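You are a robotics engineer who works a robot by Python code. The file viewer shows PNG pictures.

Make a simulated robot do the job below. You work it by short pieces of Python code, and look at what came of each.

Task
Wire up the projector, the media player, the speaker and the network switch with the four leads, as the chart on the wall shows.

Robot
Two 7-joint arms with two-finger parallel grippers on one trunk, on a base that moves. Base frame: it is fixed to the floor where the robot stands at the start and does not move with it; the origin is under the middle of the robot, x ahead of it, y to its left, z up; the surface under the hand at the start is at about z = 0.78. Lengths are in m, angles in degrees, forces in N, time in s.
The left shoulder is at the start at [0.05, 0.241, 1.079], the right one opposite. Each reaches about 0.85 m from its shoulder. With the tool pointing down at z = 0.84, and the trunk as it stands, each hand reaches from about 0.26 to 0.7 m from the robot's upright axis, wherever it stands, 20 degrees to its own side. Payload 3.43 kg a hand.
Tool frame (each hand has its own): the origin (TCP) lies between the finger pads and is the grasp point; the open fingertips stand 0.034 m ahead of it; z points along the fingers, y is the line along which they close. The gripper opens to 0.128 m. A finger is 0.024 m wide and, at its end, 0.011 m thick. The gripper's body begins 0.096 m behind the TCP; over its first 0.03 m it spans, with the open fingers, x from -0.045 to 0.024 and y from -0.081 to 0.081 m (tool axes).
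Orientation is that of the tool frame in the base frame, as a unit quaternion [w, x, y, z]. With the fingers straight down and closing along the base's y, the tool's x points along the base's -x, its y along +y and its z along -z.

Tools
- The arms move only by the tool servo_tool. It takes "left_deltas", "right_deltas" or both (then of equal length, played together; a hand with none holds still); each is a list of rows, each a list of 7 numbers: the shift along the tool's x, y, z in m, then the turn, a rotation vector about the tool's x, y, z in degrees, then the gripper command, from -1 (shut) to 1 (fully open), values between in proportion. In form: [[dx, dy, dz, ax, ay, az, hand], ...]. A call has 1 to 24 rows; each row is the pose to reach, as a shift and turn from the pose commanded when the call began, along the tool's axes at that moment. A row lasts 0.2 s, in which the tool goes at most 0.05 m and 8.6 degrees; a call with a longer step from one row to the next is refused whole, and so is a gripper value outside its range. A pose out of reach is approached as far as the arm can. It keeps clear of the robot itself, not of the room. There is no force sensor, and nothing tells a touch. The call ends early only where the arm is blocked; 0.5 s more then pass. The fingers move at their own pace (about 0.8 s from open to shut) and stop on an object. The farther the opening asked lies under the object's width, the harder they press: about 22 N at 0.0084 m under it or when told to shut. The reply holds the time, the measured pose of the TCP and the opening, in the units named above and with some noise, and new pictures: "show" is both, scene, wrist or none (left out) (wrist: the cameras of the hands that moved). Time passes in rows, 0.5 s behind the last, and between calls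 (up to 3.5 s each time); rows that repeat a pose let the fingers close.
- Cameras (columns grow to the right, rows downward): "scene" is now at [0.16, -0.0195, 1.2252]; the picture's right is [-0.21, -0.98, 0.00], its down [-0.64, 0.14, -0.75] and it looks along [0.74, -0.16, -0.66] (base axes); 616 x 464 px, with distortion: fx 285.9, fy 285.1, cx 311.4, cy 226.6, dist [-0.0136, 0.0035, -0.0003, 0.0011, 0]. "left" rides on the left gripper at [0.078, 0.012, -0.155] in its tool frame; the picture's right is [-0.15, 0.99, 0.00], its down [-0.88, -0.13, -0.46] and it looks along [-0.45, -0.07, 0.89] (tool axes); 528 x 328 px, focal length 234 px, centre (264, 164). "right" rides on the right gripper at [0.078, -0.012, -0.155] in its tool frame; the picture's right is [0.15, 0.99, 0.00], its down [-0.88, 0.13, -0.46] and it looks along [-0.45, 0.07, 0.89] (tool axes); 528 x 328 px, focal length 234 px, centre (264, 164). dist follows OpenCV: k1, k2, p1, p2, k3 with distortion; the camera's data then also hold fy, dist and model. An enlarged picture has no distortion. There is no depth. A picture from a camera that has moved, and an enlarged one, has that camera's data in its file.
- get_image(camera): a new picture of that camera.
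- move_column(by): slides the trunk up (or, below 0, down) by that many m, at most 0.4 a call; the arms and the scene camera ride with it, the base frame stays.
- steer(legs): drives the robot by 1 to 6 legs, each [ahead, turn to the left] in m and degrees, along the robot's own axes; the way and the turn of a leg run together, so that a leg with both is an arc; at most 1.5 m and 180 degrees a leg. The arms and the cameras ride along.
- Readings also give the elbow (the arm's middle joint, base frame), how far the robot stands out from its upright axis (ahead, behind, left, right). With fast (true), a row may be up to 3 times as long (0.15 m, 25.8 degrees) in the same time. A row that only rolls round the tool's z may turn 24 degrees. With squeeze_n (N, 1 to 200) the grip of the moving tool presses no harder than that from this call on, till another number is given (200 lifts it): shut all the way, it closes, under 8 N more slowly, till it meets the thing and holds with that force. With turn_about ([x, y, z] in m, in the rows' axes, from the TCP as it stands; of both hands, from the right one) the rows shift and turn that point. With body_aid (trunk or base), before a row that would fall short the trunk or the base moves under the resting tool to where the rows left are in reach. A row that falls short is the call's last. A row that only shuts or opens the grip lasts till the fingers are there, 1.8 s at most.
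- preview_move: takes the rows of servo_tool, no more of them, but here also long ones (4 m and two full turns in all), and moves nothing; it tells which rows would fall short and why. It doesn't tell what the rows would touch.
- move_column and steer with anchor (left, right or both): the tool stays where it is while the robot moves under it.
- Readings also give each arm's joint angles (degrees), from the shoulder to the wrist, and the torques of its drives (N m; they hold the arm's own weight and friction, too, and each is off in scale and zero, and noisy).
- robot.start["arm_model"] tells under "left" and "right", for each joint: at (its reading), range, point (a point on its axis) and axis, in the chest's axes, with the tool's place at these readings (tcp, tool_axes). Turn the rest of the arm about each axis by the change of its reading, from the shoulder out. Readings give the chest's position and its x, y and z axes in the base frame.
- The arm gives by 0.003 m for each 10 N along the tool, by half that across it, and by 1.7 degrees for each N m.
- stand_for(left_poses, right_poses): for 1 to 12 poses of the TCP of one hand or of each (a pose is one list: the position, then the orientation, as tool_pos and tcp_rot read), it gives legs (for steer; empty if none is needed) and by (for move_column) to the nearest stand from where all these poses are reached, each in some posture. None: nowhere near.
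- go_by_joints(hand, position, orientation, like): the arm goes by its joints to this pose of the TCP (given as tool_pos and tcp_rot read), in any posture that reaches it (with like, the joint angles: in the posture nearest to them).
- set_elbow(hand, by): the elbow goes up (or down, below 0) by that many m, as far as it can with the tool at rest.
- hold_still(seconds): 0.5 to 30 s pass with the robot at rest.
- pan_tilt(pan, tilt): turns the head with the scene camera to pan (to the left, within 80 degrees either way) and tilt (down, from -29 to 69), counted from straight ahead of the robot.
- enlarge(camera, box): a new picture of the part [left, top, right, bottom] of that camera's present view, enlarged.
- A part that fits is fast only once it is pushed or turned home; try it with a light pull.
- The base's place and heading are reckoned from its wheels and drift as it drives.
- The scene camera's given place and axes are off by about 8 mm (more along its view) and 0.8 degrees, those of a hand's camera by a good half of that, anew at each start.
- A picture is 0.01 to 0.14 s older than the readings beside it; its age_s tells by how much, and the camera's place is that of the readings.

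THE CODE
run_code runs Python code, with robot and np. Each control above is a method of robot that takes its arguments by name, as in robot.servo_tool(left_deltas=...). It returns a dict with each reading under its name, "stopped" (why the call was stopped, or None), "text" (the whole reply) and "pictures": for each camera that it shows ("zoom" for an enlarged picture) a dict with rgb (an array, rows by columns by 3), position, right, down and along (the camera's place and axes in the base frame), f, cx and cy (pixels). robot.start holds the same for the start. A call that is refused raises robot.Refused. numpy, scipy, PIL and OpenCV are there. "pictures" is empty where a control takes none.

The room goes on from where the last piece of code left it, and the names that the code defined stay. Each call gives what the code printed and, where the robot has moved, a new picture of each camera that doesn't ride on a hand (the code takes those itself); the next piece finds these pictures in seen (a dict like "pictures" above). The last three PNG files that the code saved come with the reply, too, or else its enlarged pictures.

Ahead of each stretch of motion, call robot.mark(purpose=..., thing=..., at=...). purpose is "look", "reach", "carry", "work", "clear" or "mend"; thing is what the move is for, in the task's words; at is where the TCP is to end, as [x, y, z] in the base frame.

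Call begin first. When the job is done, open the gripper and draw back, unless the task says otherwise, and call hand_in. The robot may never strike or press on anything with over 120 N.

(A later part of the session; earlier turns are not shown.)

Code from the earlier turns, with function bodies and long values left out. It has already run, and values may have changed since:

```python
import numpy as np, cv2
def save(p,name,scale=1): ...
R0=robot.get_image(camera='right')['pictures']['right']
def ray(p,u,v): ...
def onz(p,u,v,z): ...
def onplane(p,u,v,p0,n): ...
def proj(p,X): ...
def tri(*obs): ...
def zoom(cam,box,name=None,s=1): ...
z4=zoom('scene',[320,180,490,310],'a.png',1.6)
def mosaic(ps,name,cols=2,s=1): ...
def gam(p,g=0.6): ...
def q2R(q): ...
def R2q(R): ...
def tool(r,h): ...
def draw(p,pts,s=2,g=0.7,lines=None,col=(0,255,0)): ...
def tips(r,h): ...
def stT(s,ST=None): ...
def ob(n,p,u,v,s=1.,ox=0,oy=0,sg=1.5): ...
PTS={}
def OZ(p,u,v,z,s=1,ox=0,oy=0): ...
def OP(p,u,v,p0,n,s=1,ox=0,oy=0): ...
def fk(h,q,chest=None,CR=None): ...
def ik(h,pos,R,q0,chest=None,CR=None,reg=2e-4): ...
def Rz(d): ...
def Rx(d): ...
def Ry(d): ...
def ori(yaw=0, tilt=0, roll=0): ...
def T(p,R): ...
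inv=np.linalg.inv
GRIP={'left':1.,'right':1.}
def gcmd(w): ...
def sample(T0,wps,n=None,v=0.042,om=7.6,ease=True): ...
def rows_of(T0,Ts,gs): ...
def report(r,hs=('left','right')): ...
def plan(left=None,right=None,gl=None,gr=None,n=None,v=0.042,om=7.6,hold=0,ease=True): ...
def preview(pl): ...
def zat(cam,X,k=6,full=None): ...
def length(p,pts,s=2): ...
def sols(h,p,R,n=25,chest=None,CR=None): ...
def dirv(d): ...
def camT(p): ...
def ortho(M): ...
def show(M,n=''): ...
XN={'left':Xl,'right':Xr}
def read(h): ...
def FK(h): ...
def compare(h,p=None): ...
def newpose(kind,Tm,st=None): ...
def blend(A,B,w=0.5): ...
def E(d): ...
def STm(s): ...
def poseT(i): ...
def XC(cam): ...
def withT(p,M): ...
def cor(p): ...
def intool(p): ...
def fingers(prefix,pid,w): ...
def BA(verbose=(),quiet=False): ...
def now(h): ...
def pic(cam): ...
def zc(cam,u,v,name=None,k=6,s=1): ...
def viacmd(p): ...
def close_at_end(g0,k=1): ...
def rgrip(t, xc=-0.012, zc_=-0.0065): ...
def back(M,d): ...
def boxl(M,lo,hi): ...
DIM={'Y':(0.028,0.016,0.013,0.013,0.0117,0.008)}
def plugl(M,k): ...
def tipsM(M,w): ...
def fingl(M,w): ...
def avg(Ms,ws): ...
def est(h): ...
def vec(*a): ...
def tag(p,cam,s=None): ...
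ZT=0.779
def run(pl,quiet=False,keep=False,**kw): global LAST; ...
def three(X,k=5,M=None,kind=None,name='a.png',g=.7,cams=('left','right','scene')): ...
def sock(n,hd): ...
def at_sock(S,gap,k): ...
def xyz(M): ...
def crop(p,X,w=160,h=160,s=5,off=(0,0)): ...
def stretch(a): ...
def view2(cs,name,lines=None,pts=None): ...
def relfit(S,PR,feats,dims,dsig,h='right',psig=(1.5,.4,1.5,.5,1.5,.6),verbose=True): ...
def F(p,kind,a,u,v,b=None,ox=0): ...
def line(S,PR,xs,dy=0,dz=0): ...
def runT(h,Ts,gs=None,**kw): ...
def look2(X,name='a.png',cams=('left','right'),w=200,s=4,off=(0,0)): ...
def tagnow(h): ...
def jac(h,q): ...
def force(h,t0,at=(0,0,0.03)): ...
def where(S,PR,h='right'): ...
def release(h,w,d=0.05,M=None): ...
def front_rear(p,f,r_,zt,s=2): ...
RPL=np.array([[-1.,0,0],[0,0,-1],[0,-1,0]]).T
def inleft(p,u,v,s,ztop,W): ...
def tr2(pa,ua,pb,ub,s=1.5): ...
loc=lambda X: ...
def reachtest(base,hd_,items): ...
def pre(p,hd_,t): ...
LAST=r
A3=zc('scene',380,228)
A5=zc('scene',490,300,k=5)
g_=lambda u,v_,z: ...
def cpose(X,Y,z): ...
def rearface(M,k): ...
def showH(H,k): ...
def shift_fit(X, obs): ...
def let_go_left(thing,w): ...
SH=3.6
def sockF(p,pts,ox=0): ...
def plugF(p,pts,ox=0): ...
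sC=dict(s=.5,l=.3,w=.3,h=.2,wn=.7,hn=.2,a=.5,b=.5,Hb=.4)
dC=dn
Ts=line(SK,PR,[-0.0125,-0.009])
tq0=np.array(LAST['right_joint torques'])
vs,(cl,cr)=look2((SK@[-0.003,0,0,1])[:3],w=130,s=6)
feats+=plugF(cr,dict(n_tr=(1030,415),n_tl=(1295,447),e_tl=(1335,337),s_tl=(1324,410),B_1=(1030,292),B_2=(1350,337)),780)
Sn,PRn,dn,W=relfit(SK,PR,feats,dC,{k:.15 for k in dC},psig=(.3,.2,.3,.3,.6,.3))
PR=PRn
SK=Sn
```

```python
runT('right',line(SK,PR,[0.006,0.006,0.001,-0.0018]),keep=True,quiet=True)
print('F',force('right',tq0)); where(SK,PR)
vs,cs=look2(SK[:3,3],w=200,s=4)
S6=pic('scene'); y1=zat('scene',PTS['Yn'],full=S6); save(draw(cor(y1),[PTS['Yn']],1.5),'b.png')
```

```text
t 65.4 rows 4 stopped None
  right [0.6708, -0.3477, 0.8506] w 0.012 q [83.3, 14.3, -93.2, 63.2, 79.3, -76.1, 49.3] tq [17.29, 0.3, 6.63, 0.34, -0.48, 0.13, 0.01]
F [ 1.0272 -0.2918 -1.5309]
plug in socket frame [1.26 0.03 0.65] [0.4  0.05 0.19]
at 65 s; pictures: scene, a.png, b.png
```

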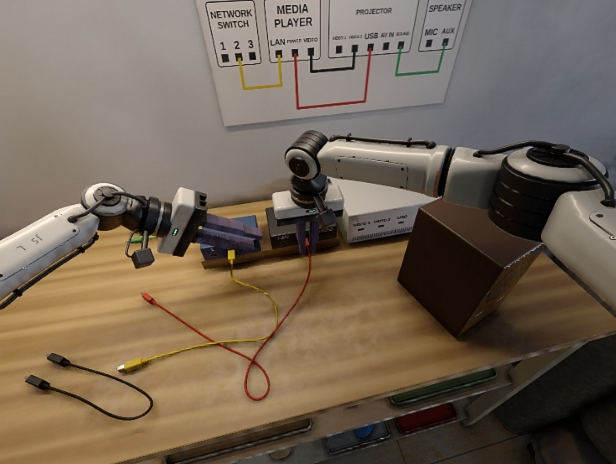

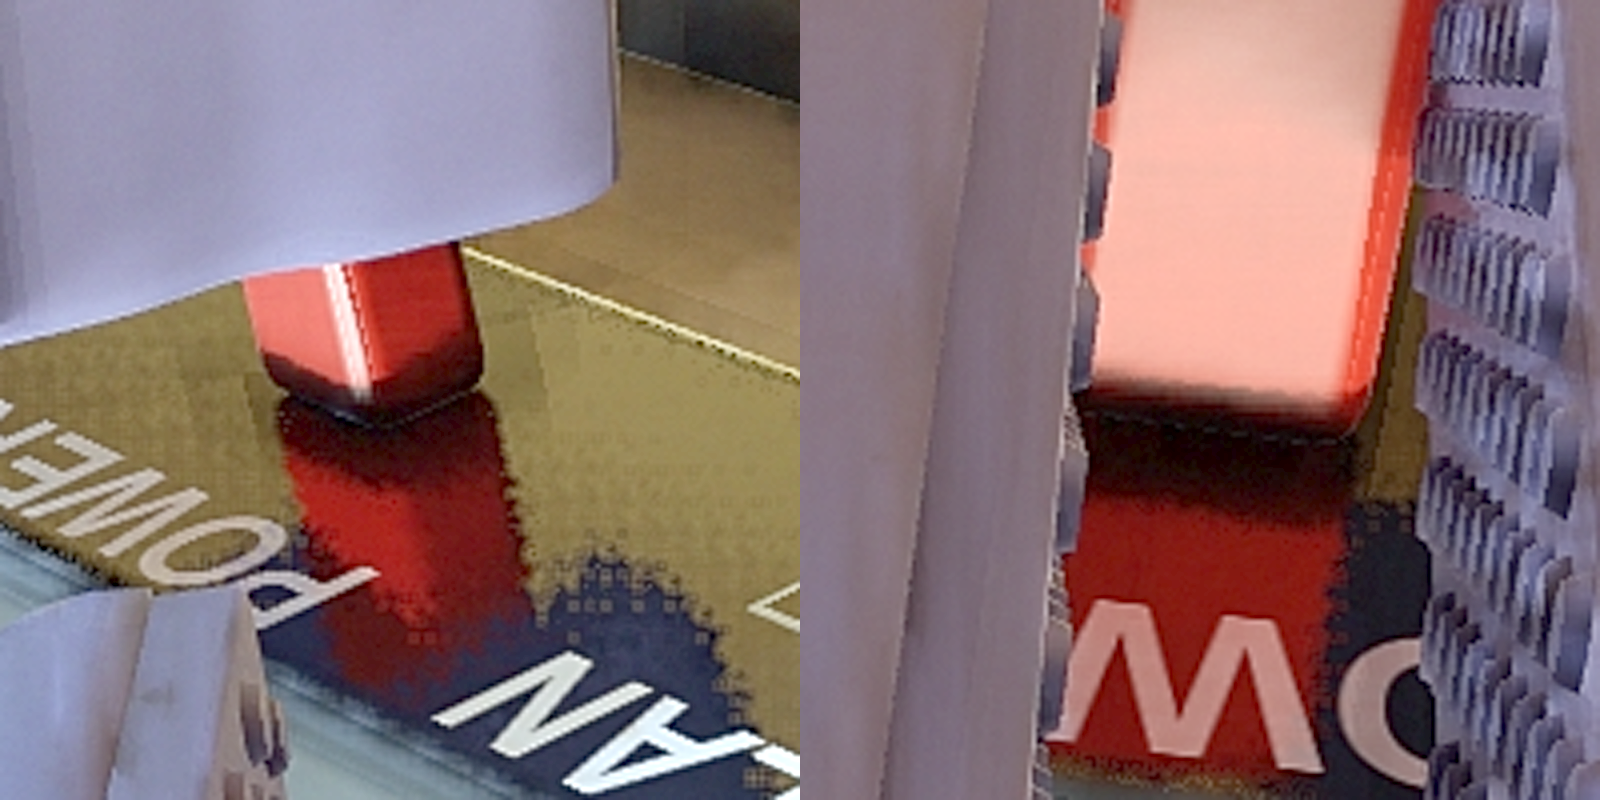

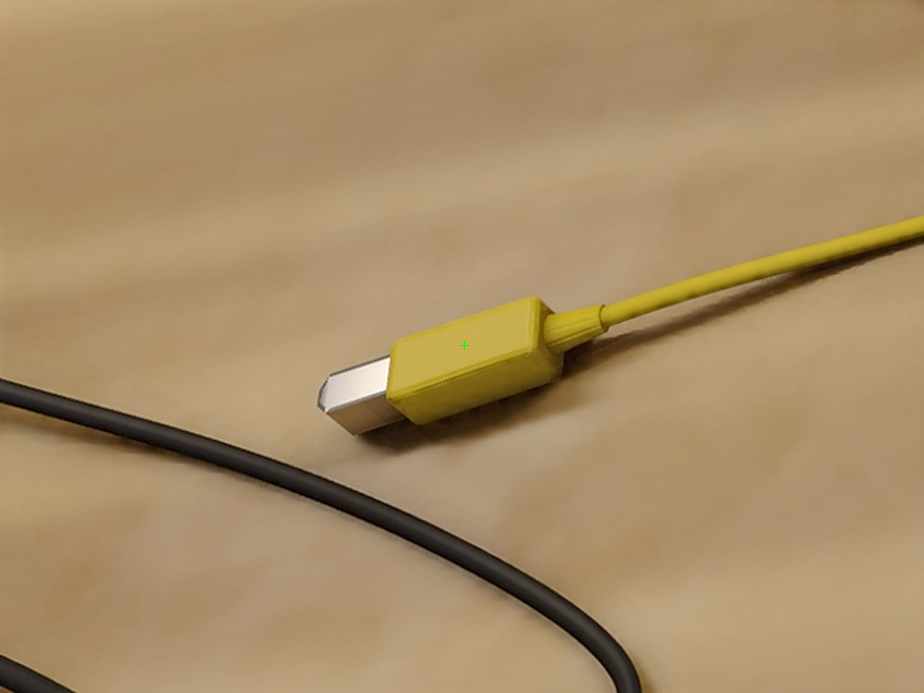

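```python
runT('right',line(SK,PR,[-0.0038]),keep=True,quiet=True)
print('F',force('right',tq0)); where(SK,PR)
vs,cs=look2(SK[:3,3],w=200,s=4)
```

```text
t 65.9 rows 1 stopped None
  right [0.6702, -0.3483, 0.8506] w 0.012 q [83.2, 14.9, -93.2, 64.4, 78.9, -75.7, 49.7] tq [15.78, 0.7, 5.78, 0.92, 0.38, -1.27, 0.02]
F [-5.     -2.5927 -0.5522]
plug in socket frame [ 0.07  0.85 -0.66] [ 0.6  -0.29  0.45]
at 66 s; pictures: scene, a.png
```

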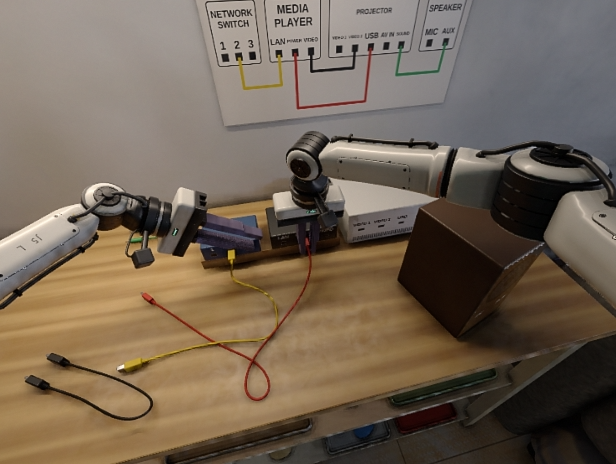

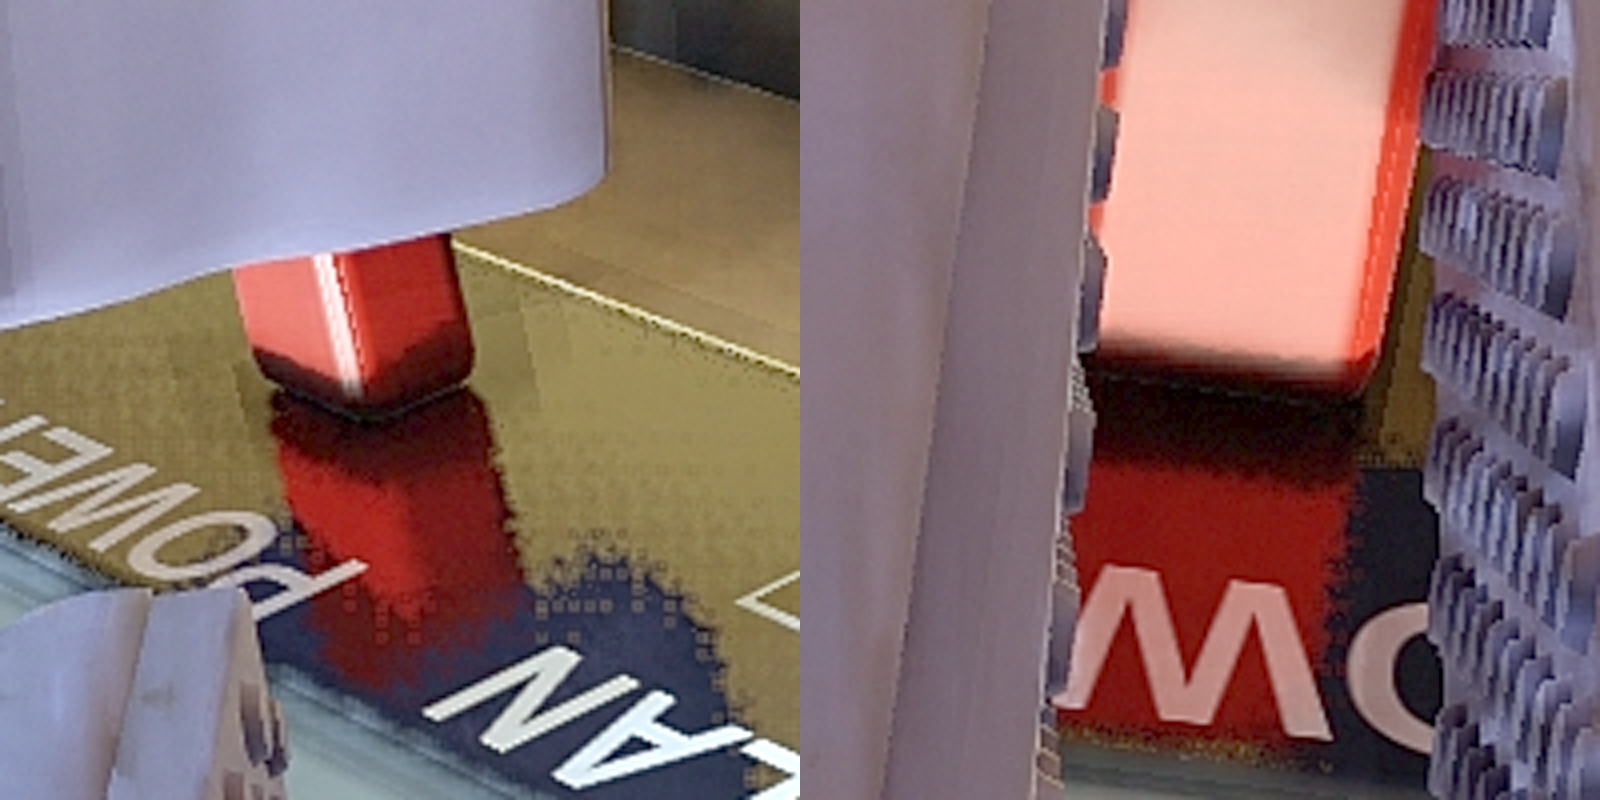

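```python
def let_go_right(thing,w,d=0.05):
    M=line(SK,PR,[-0.0003])[0]; g=gcmd(w)
    robot.mark(purpose='clear',thing=thing,at=xyz(back(M,d)))
    runT('right',[M,M,back(M,d*.4),back(M,d)],[-1.,g,g,g],quiet=True)
let_go_right('red lead in media player POWER',0.023)
gY=PTS['Yn']+dirv(100)*0.0155
H4=T([0.60,-0.22,0.90],Rz(0)@Rx(45)); Wr=back(H4@rgrip(15),0.045)
robot.mark(purpose='reach',thing='yellow lead, second plug',at=[float(gY[0]),float(gY[1]),0.816])
HL=T([gY[0],gY[1],0.86],ori(100)); mid=blend(now('left'),HL,0.5); mid[2,3]+=0.03
pl=plan(left=[mid,HL],right=[Wr],gl=gcmd(0.023),gr=gcmd(0.032)); preview(pl); run(pl); print(LAST['right_elbow'])
L7=pic('left'); lc=zat('left',PTS['Yn']+dirv(100)*0.008,full=L7,k=5)
G=T([gY[0],gY[1],0.816],ori(100))
save(draw(cor(lc),[PTS['Yn']],2,lines=fingl(G,0.023)),'a.png'); save(zat('scene',PTS['POWER']),'b.png')
```

```text
t 67.5 rows 4 stopped None
  right [0.6625, -0.3485, 0.9007] w 0.0226 q [88.4, 16.2, -92.8, 68.1, 82.4, -80.1, 51.6] tq [17.71, -0.82, 7.55, 0.09, -0.13, -0.12, -0.09]
16 rows: every row is in reach
t 71.2 rows 16 stopped None
  left [0.4767, 0.0136, 0.8612] w 0.023 q [92.4, 60.3, -105.3, 110.7, -93.6, 76.9, -31.2] tq [11.17, 0.52, 7.44, 0.22, 0.07, -0.04, -0.02]
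  read-cmd(tool) [-1.2481 -0.2189 -1.2   ] [ 0.1329  0.337  -0.2007]
  fk-cmd(tool)   [-0.2123 -0.5244 -0.346 ] [ 0.1524  0.2761 -0.2502]
  right [0.5524, -0.2732, 0.9469] w 0.0318 q [72.4, 41.3, -78.6, 110.6, 77.2, -47.4, 76.0] tq [14.15, -0.09, 8.39, 1.35, 0.07, 0.7, -0.07]
  read-cmd(tool) [-1.6747 -0.1822  0.6491] [ 0.1577  0.0249 -0.0253]
  fk-cmd(tool)   [-0.8226 -0.7765 -1.0922] [0.1194 0.0503 0.0233]
[0.3679, -0.7062, 1.0908]
at 71 s; pictures: scene, a.png, b.png
```

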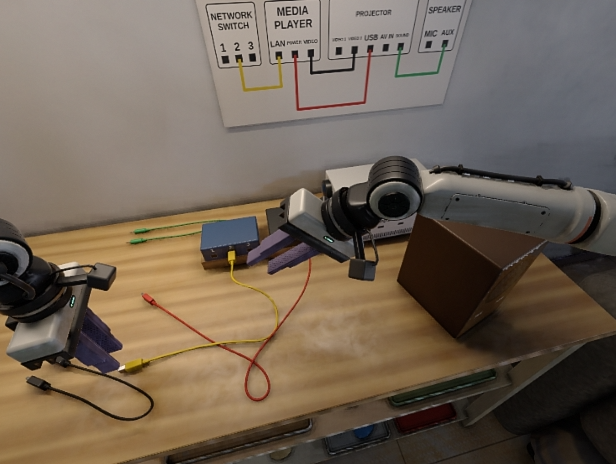

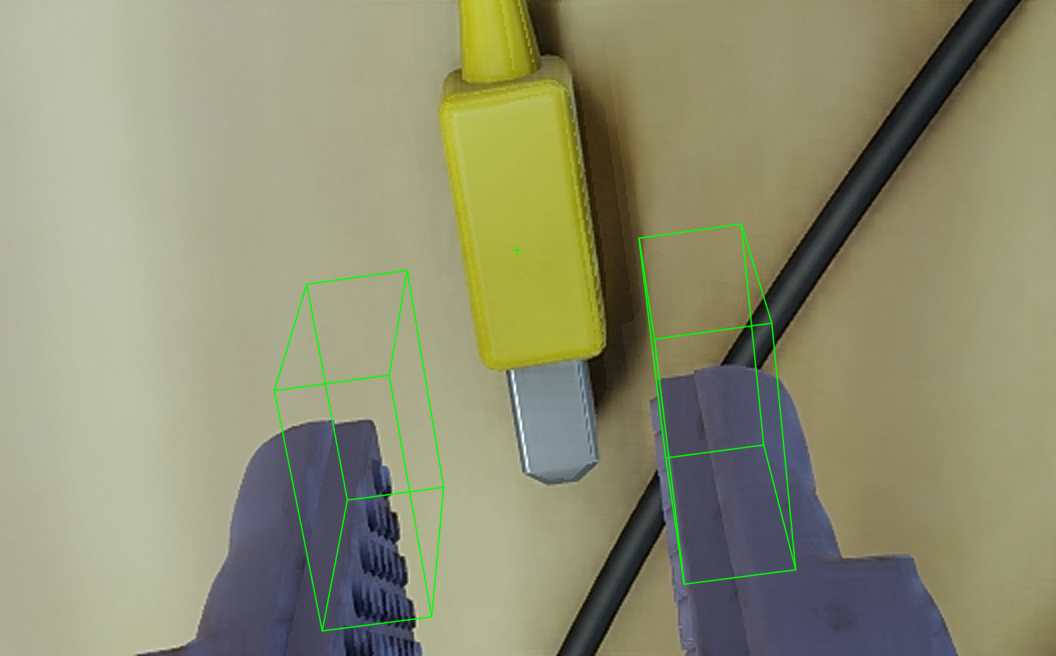

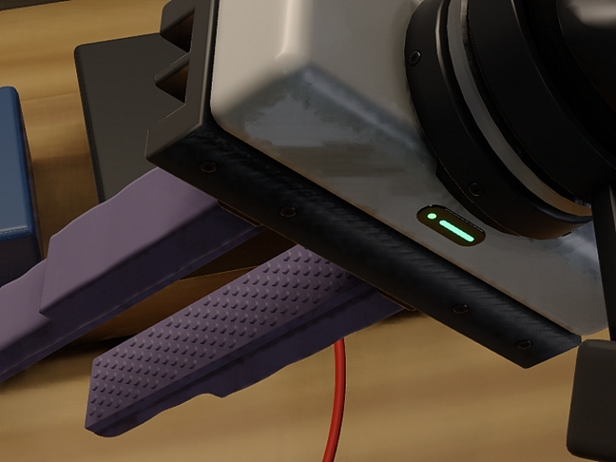

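```python
fr,hd=front_rear(lc,(545,363),(505,90),0.7935)
g=fr+dirv(hd)*0.0012; g[2]=ZT+0.034+0.0042
robot.mark(purpose='reach',thing='yellow lead, second plug',at=[float(x) for x in g])
run(plan(left=[T(g+[0,0,0.02],ori(hd)),T(g,ori(hd))],v=0.025,hold=2,gl=close_at_end(GRIP['left'])))
zg=now('left')[2,3]; v0=zat('left',(now('left')@[0.005,0,0.027,1])[:3]); v2=zat('scene',(now('left')@[0.005,0,0.027,1])[:3])
mosaic([draw(cor(p),None,1.5,g=.6) for p in (v0,v2)],'a.png')
```

```text
[0.482  0.0145 0.7935] [ 0.4868 -0.0121  0.7935] len 0.027051116647226224 head 100.1703414039049
t 72.9 rows 5 stopped None
  left [0.4774, 0.0106, 0.8168] w 0.0119 q [87.2, 58.0, -106.9, 108.1, -97.3, 72.4, -30.5] tq [11.81, 2.16, 7.66, 0.35, 0.03, -0.04, 0.01]
  read-cmd(tool) [-0.7784 -1.6019  0.4   ] [-0.4109  0.0445  0.0431]
  fk-cmd(tool)   [ 0.4969 -0.3018 -0.0891] [-0.4027  0.0075 -0.012 ]
at 73 s; pictures: scene, a.png
```

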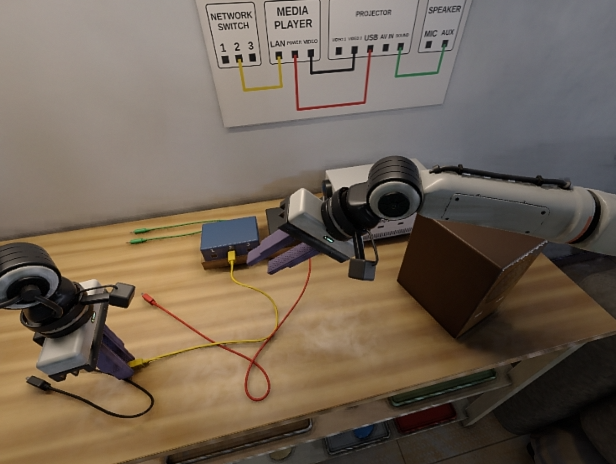

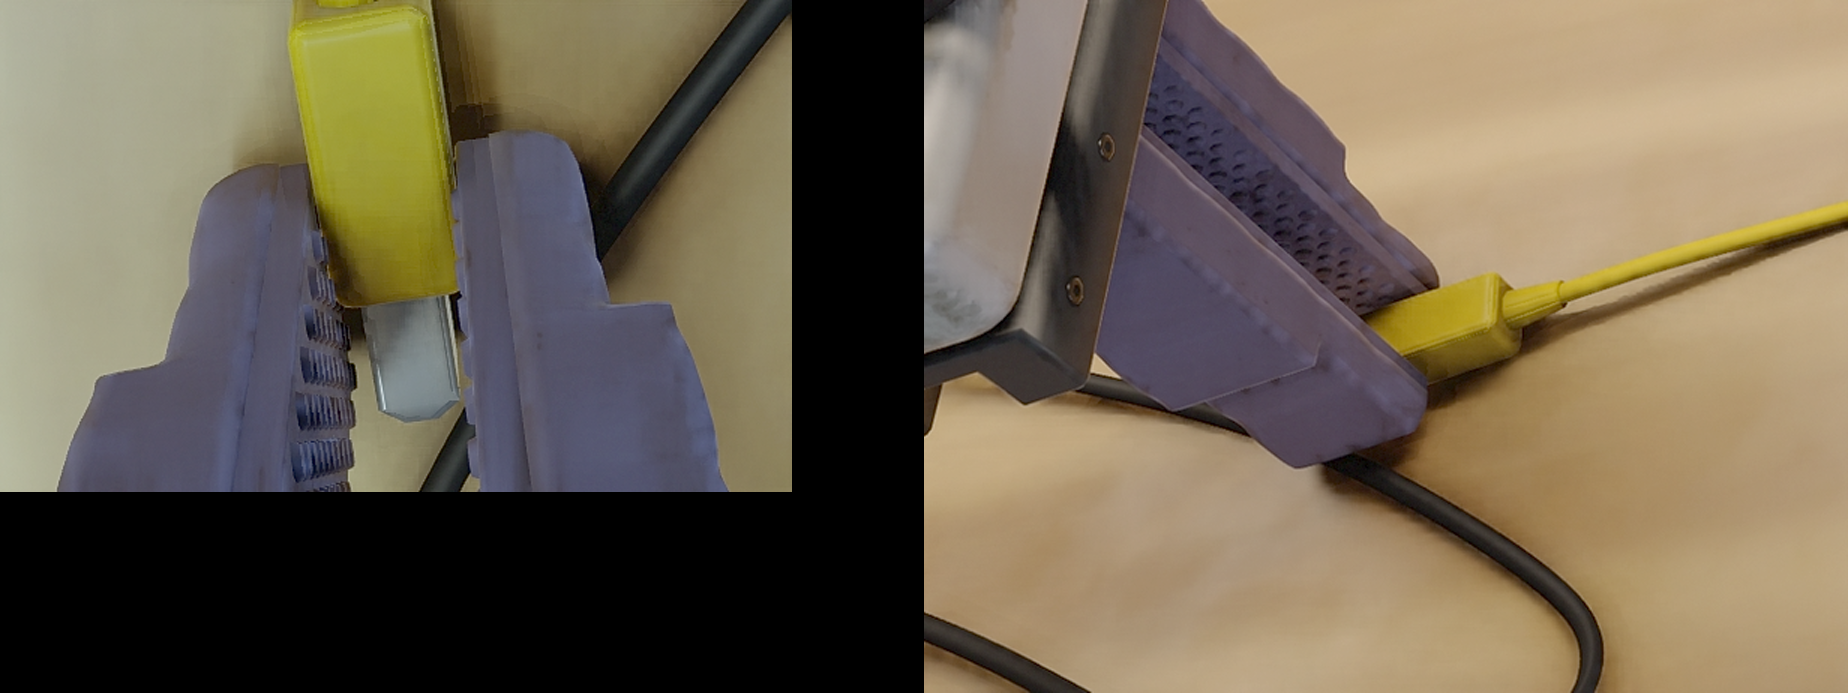

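```python
f_=onz(intool(v0),400/1.5,299/1.5,zg-0.7935); print(f_,zg)
PL=T([f_[0],0,f_[2]+0.007],RPL); TLh=H4@inv(PL); XC_=-(0.012-f_[0])-0.001
L_=now('left'); m1=T(L_[:3,3]+[0.006,-0.006,0.05],ori(hd-8,0,-2)); m2=blend(m1,TLh,0.55); m2[:3,3]+=[0.025,0.01,0.02]
robot.mark(purpose='carry',thing='yellow lead, second plug (pass to right hand)',at=xyz(TLh))
pl=plan(left=[m1,m2,TLh],v=0.03,om=7); preview(pl); run(pl)
H=now('left')@PL
v={c:zat(c,(H@[-0.015,0,0,1])[:3]) for c in ('left','right','scene')}
c1,c2=showH(H,'Y'); save(draw(cor(v['left']),None,1.5,lines=plugl(H,'Y')),'b.png')
```

```text
[ 0.001  -0.0002  0.0237] 0.8171734740737199
17 rows: every row is in reach
t 76.8 rows 17 stopped None
  left [0.594, -0.2039, 0.9213] w 0.0119 q [76.6, 38.0, -82.3, 80.5, -62.3, 61.0, -151.3] tq [14.92, 2.46, 8.55, 1.13, 0.8, -0.35, 0.06]
  read-cmd(tool) [1.5366 0.5442 0.0066] [-0.0773 -0.2031  0.3083]
  fk-cmd(tool)   [0.9618 0.7461 0.0035] [-0.1356 -0.2561  0.3992]
at 77 s; pictures: scene, a.png, b.png
```

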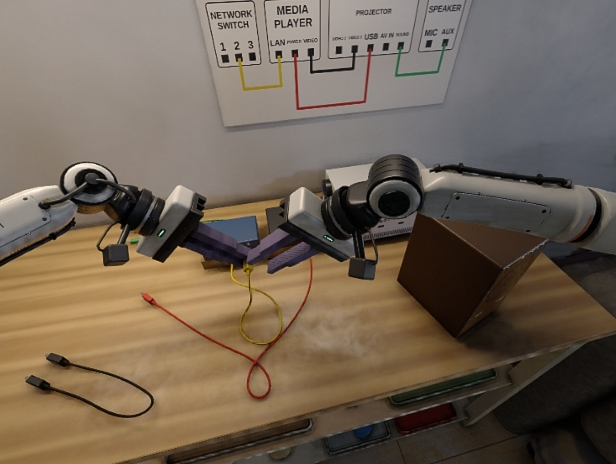

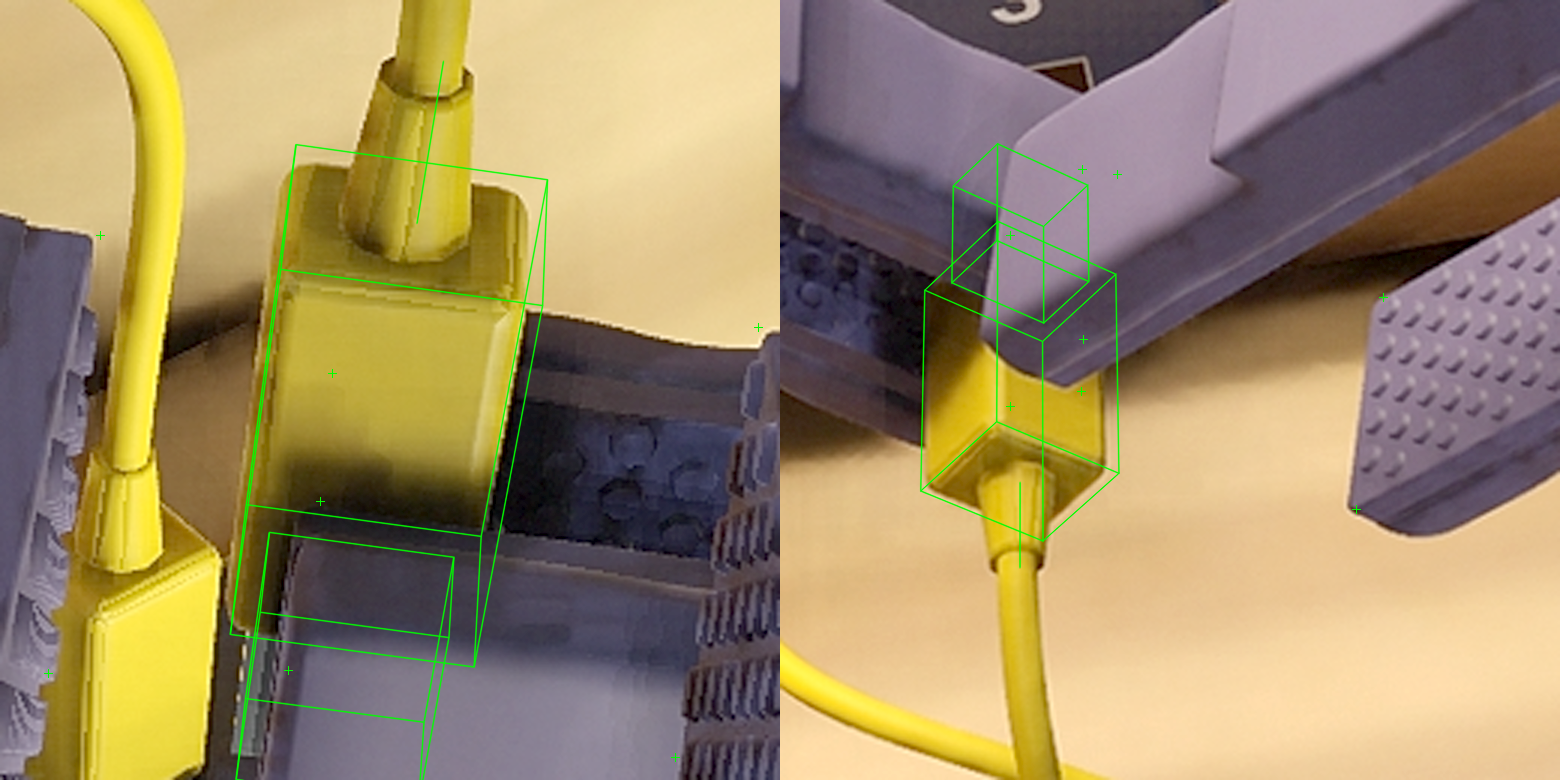

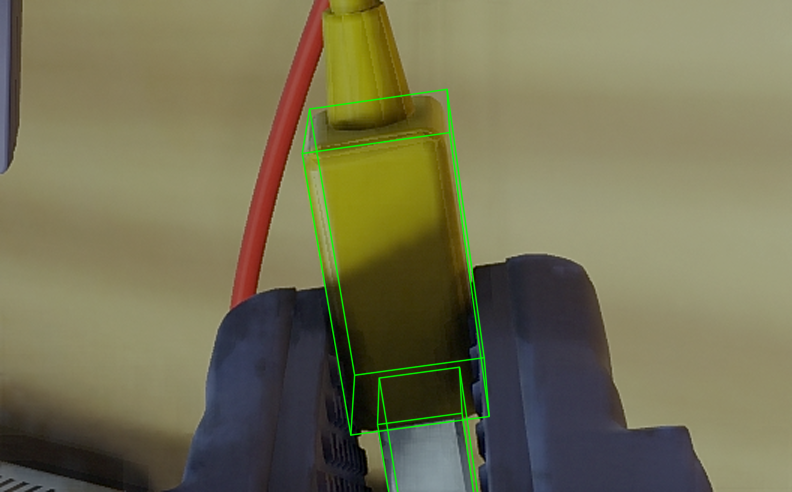

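```python
def take(H,t,k,thing,zc_=-0.008):
    global PR
    TRh=H@rgrip(t,XC_,zc_)
    robot.mark(purpose='reach',thing=thing,at=xyz(TRh))
    run(plan(right=[TRh],v=0.025,hold=2,gr=close_at_end(GRIP['right'])))
    PR=inv(now('right'))@H; PR[1,3]=0
    w=LAST['right_grip_width']; assert DIM[k][1]-0.003<w<DIM[k][1]+0.001 and not LAST['stopped'],w
d=shift_fit(rearface(H,'Y'),[(c1,-12,6),(c2,-2,-3)]); H[:3,3]+=d
th='yellow lead, second plug (pass to right hand)'
take(H,15,'Y',th)
let_go_left(th,0.026)
TR=at_sock(sock('LAN',SH),0.007,'Y')@inv(PR)
VL=T([0.658,-0.155,0.90],ori(0,8,-54))
robot.mark(purpose='carry',thing='yellow lead to media player LAN',at=xyz(TR))
mid=blend(now('right'),TR,0.6); mid[:3,3]+=[-0.015,-0.008,0.005]
pl=plan(left=[VL],right=[mid,TR],v=0.03); run(pl); print(LAST['right_elbow'])
Pm=now('right')@PR; tq0=np.array(LAST['right_joint torques'])
vs,(cl,cr)=look2((Pm@[0.011,0,0,1])[:3],w=200,s=4)
mosaic([gam(vs['left']),gam(vs['right'])],'b.png',s=1.5)
```

```text
shift [ 1.2573  0.3502 -1.1444] res [0.1 0.1 0.1 0.3]
t 78.7 rows 5 stopped None
  right [0.5625, -0.24, 0.9123] w 0.0139 q [70.3, 34.8, -81.9, 104.4, 72.3, -43.4, 76.9] tq [14.13, 0.47, 8.35, 1.58, -0.28, 0.55, -0.02]
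  read-cmd(tool) [ 0.418  -0.4718  1.2485] [-0.2155  0.2553 -0.2029]
  fk-cmd(tool)   [0.3053 0.4218 1.3483] [-0.2657  0.1788 -0.1774]
t 80.2 rows 3 stopped None
  left [0.5951, -0.1759, 0.9505] w 0.026 q [79.6, 41.6, -81.8, 81.2, -59.5, 64.6, -152.0] tq [15.34, 2.09, 8.88, 0.57, 0.76, -0.31, -0.04]
t 81.9 rows 7 stopped None
  left [0.6524, -0.1596, 0.8974] w 0.026 q [68.9, 37.1, -75.8, 65.5, -54.3, 59.1, -168.8] tq [15.99, 2.65, 7.95, 1.58, 0.73, -0.33, 0.02]
  read-cmd(tool) [0.1233 2.8484 0.4905] [-0.2548  0.5401 -0.0713]
  fk-cmd(tool)   [-0.1394  0.4356  1.9979] [-0.1668  0.5633 -0.0453]
  right [0.6424, -0.2984, 0.8469] w 0.0139 q [83.1, 11.6, -95.5, 71.9, 72.9, -74.2, 62.3] tq [17.74, -0.09, 7.12, 0.99, -0.38, -0.04, 0.0]
  read-cmd(tool) [1.1704 0.3022 0.5085] [0.1117 0.3599 0.28  ]
  fk-cmd(tool)   [ 1.1891 -0.8531 -0.1143] [0.0679 0.4631 0.3004]
[0.4325, -0.5572, 1.1204]
at 82 s; pictures: scene, a.png, b.png
```

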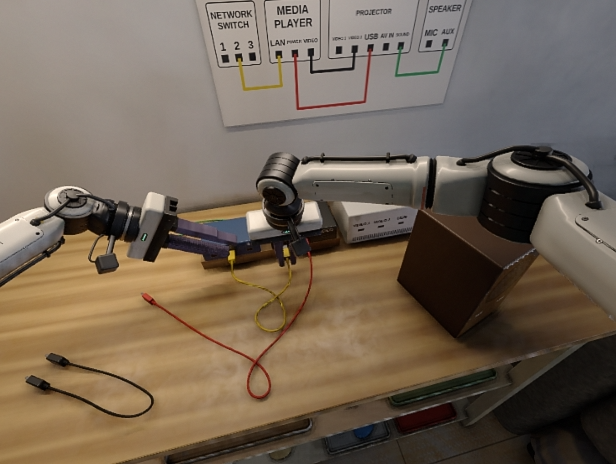

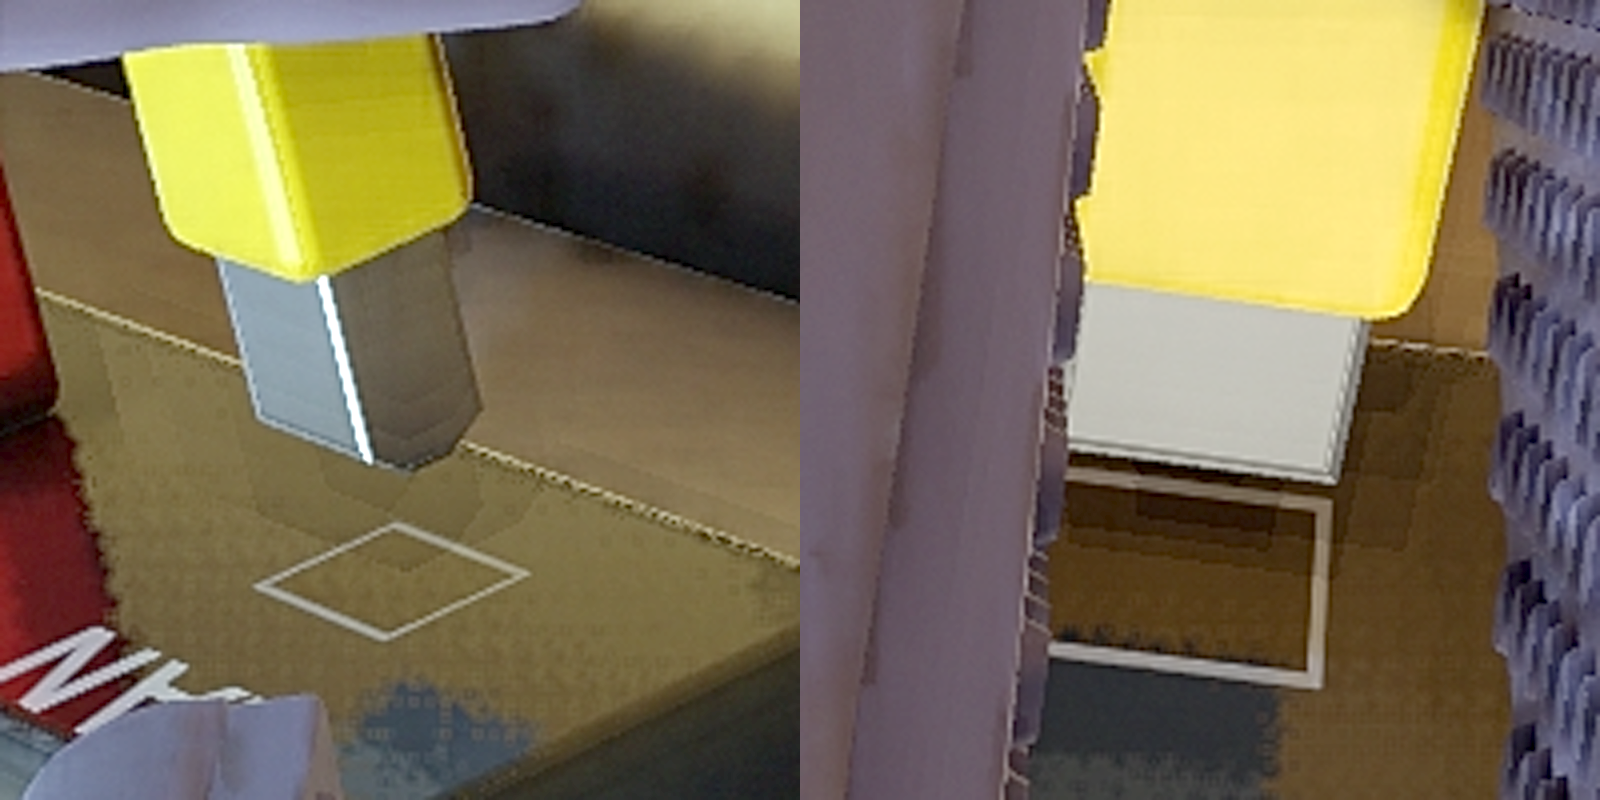

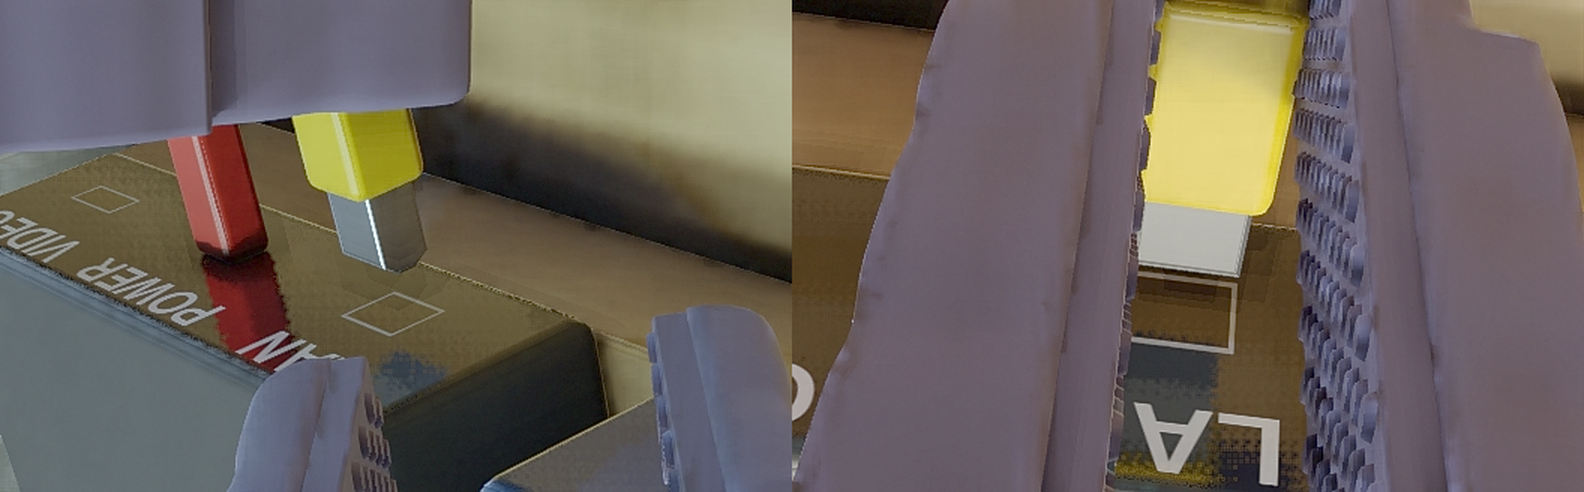

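```python
feats=sockF(cl,dict(tr=(252,586),tl=(386,641),bl=(532,573),br=(396,521)))+sockF(cr,dict(bl=(1333,499),tl=(1322,690),bot=(1070,465),top=(1050,656)),800)
feats+=plugF(cl,dict(e_tr=(217,262),s_tr=(257,420),e_tl=(323,280),s_tl=(371,463),e_bl=(443,232),s_bl=(482,407),B_1=(217,256)))
feats+=plugF(cr,dict(s_tl=(1338,486),e_tl=(1368,322),B_1=(1100,282),B_2=(1370,317)),800)+[F(cr,'P','(s,-w/2,h/2)',1072,450,'(s,w/2,h/2)',800)]
dY=dict(s=0.0117,w=0.01135,h=0.008,a=0.0139,b=0.0104,Hb=0.0122); sY={k:.25 for k in dY}
Sn,PRn,dn,W=relfit(sock('LAN',SH),PR,feats,dY,sY)
PR=PRn; SK=Sn
robot.mark(purpose='work',thing='yellow lead into media player LAN',at=xyz(line(SK,PR,[0])[0]))
Ts=line(SK,PR,[-0.018,-0.015,-0.012,-0.009])+line(SK,PR,[-0.006,-0.003,0.0,0.003,0.005,0.0065],dz=-0.0004)
runT('right',Ts,keep=True)
print('F',force('right',tq0)); where(SK,PR)
vs,cs=look2(SK[:3,3],w=200,s=4)
```

```text
res [ 0.1  0.2 -0.6  0.1  0.  -0.1  0.6 -0.  -0.   0.2  0.1 -0.4  0.5 -0.3  0.4  0.3  0.3  0.1 -1.  -0.3 -0.1  0.2  0.4  0.6 -0.5 -0.6  0.5 -0.4 -0.2
 -0.1]
{'s': np.float64(11.73), 'w': np.float64(11.47), 'h': np.float64(8.06), 'a': np.float64(14.0), 'b': np.float64(10.48), 'Hb': np.float64(12.15)}
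PR change [-0.99 -0.02 -0.1  -0.07  0.4   0.09] S change [-0.54 -0.92  0.63 -0.02  0.02 -0.07]
shoulder in socket frame [-10.03   0.37  -0.83  -0.07   0.72  -0.08] +- [0.17 0.22 0.18 0.49 0.74 0.59]
t 84.0 rows 10 stopped None
  right [0.6638, -0.2976, 0.8477] w 0.0139 q [82.7, 8.8, -94.7, 64.6, 73.3, -73.6, 57.7] tq [20.75, 0.65, 8.21, -2.45, -2.49, 2.04, -0.13]
  read-cmd(tool) [ 6.3419  0.6716 -2.1493] [ 0.2411  0.3805 -0.0305]
  fk-cmd(tool)   [ 5.6661 -0.9226 -2.78  ] [0.3958 0.397  0.0437]
F [12.1169  2.8833 -2.3257]
plug in socket frame [ 0.04 -0.73  0.38] [-0.34  0.39 -0.12]
at 84 s; pictures: scene, a.png
```

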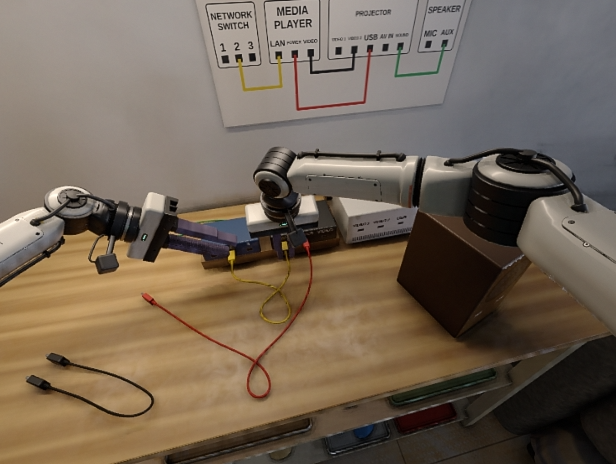

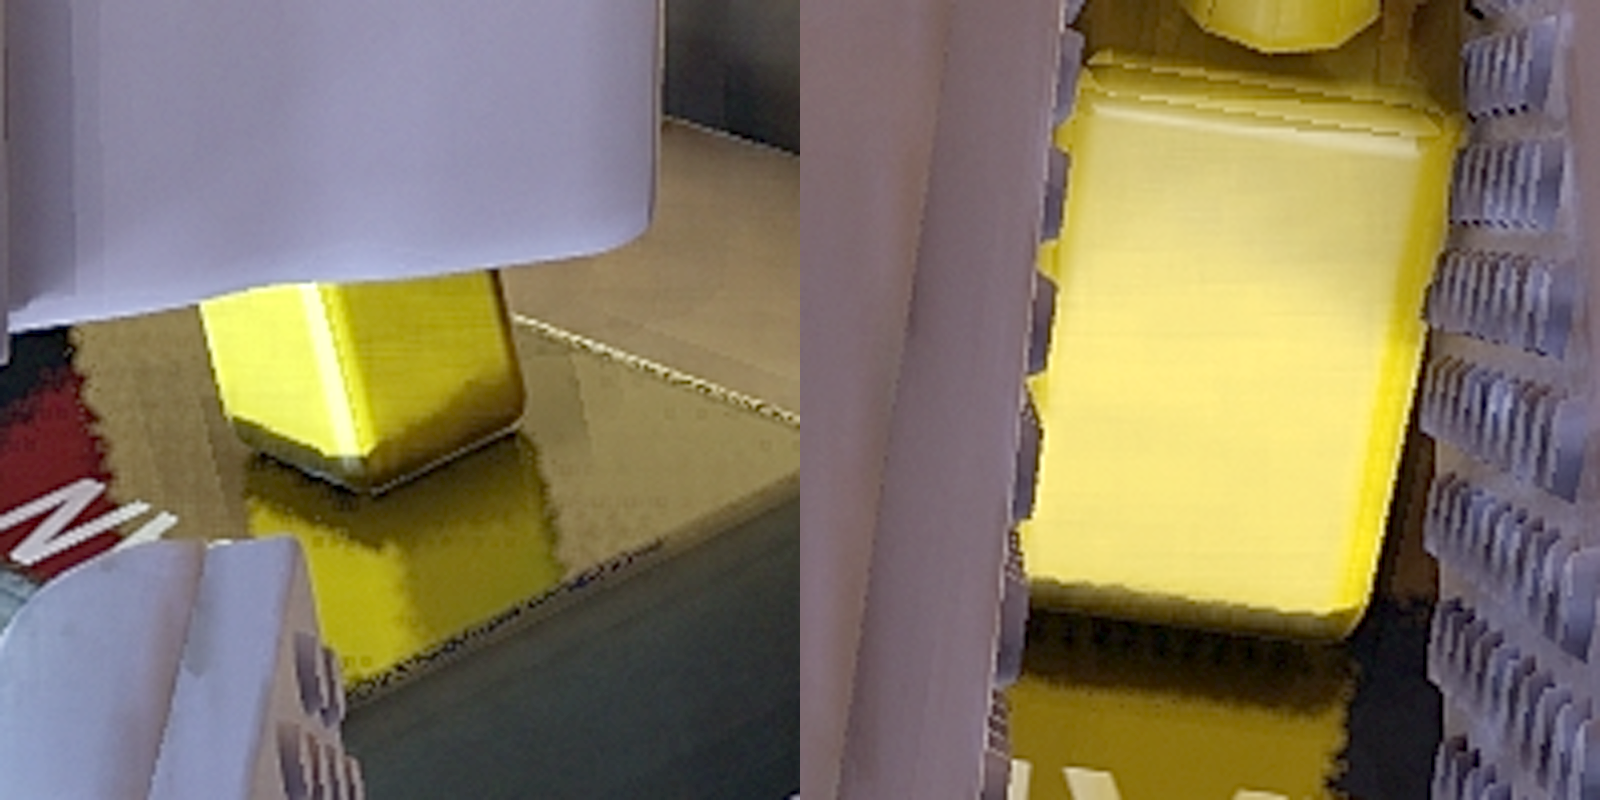

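```python
runT('right',line(SK,PR,[0.0085,0.0085],dz=-0.0004)+line(SK,PR,[0.002,-0.0028]),keep=True,quiet=True)
print('F',force('right',tq0)); where(SK,PR)
vs,cs=look2(SK[:3,3],w=200,s=4)
```

```text
t 85.1 rows 4 stopped None
  right [0.6635, -0.2976, 0.8472] w 0.0139 q [82.6, 9.6, -94.7, 66.5, 72.1, -73.3, 59.1] tq [16.42, -1.06, 6.89, 1.5, 0.25, -0.13, 0.0]
F [-2.0699  0.8277 -1.1955]
plug in socket frame [0.25 0.14 0.18] [-0.23 -0.37 -0.18]
at 85 s; pictures: scene, a.png
```

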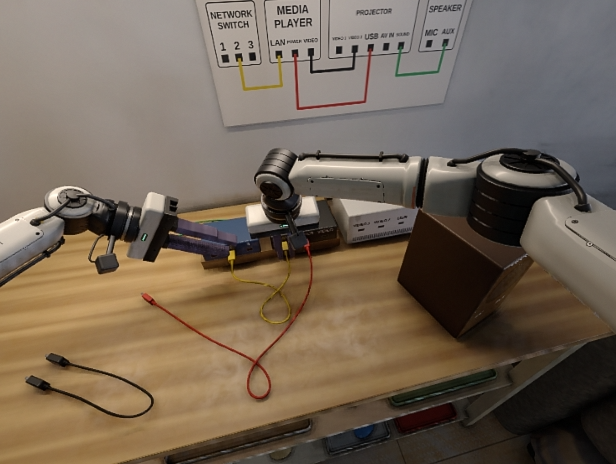

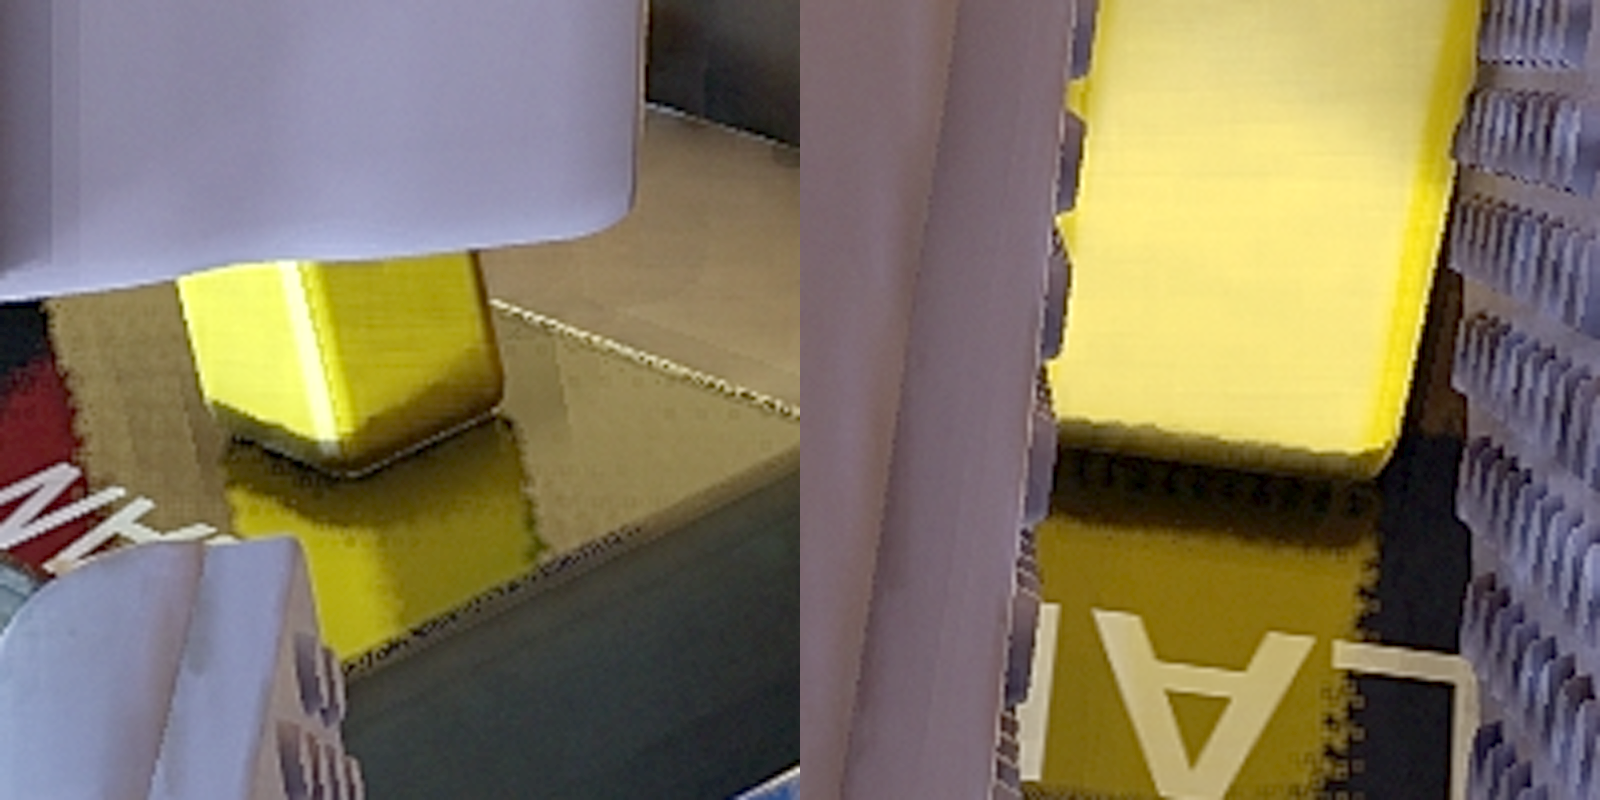

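```python
Xc=now('right')@XC('right')
s_=zat('scene',Xc[:3,3],k=5)
Mn=now('right')@XN['right']
ls=boxl(Mn,(-.021,-.021,-.023),(.021,.021,0))
im1=draw(cor(s_),[Xc[:3,3],Mn[:3,3]],1.5,g=.5,lines=ls)
Mn=now('left')@XN['left']; s2=zat('scene',Mn[:3,3],k=5)
im2=draw(cor(s2),[Mn[:3,3]],1.5,g=.5,lines=boxl(Mn,(-.021,-.021,-.023),(.021,.021,0)))
mosaic([im1,im2],'a.png')
ob('spkBL',z4,252,178,1.6); ob('spkFL',z4,645,255,1.6); ob('spkBL',A3,672,716,1.25,0,578); ob('spkFL',A5,553,108,1.5); ob('spkFL',R0,74,278,2)
BA(['spkBL','spkFL','USB','V2'],quiet=True)
```

```text
V2 [ 0.7174 -0.5311  0.8266] [1.3 1.  1.3] s0.2 l0.7 s0.5 s0.6 r0.4
USB [ 0.7206 -0.584   0.8268] [1.9 1.7 1.9] l0.5 s0.3
spkBL [ 0.5833 -0.5277  0.9919] [2.5 1.9 2.1] s0.4 s0.2
spkFL [ 0.4354 -0.5817  0.9947] [1.6 2.3 2.1] s0.5 s0.5 r2.0
at 85 s; pictures: a.png
```

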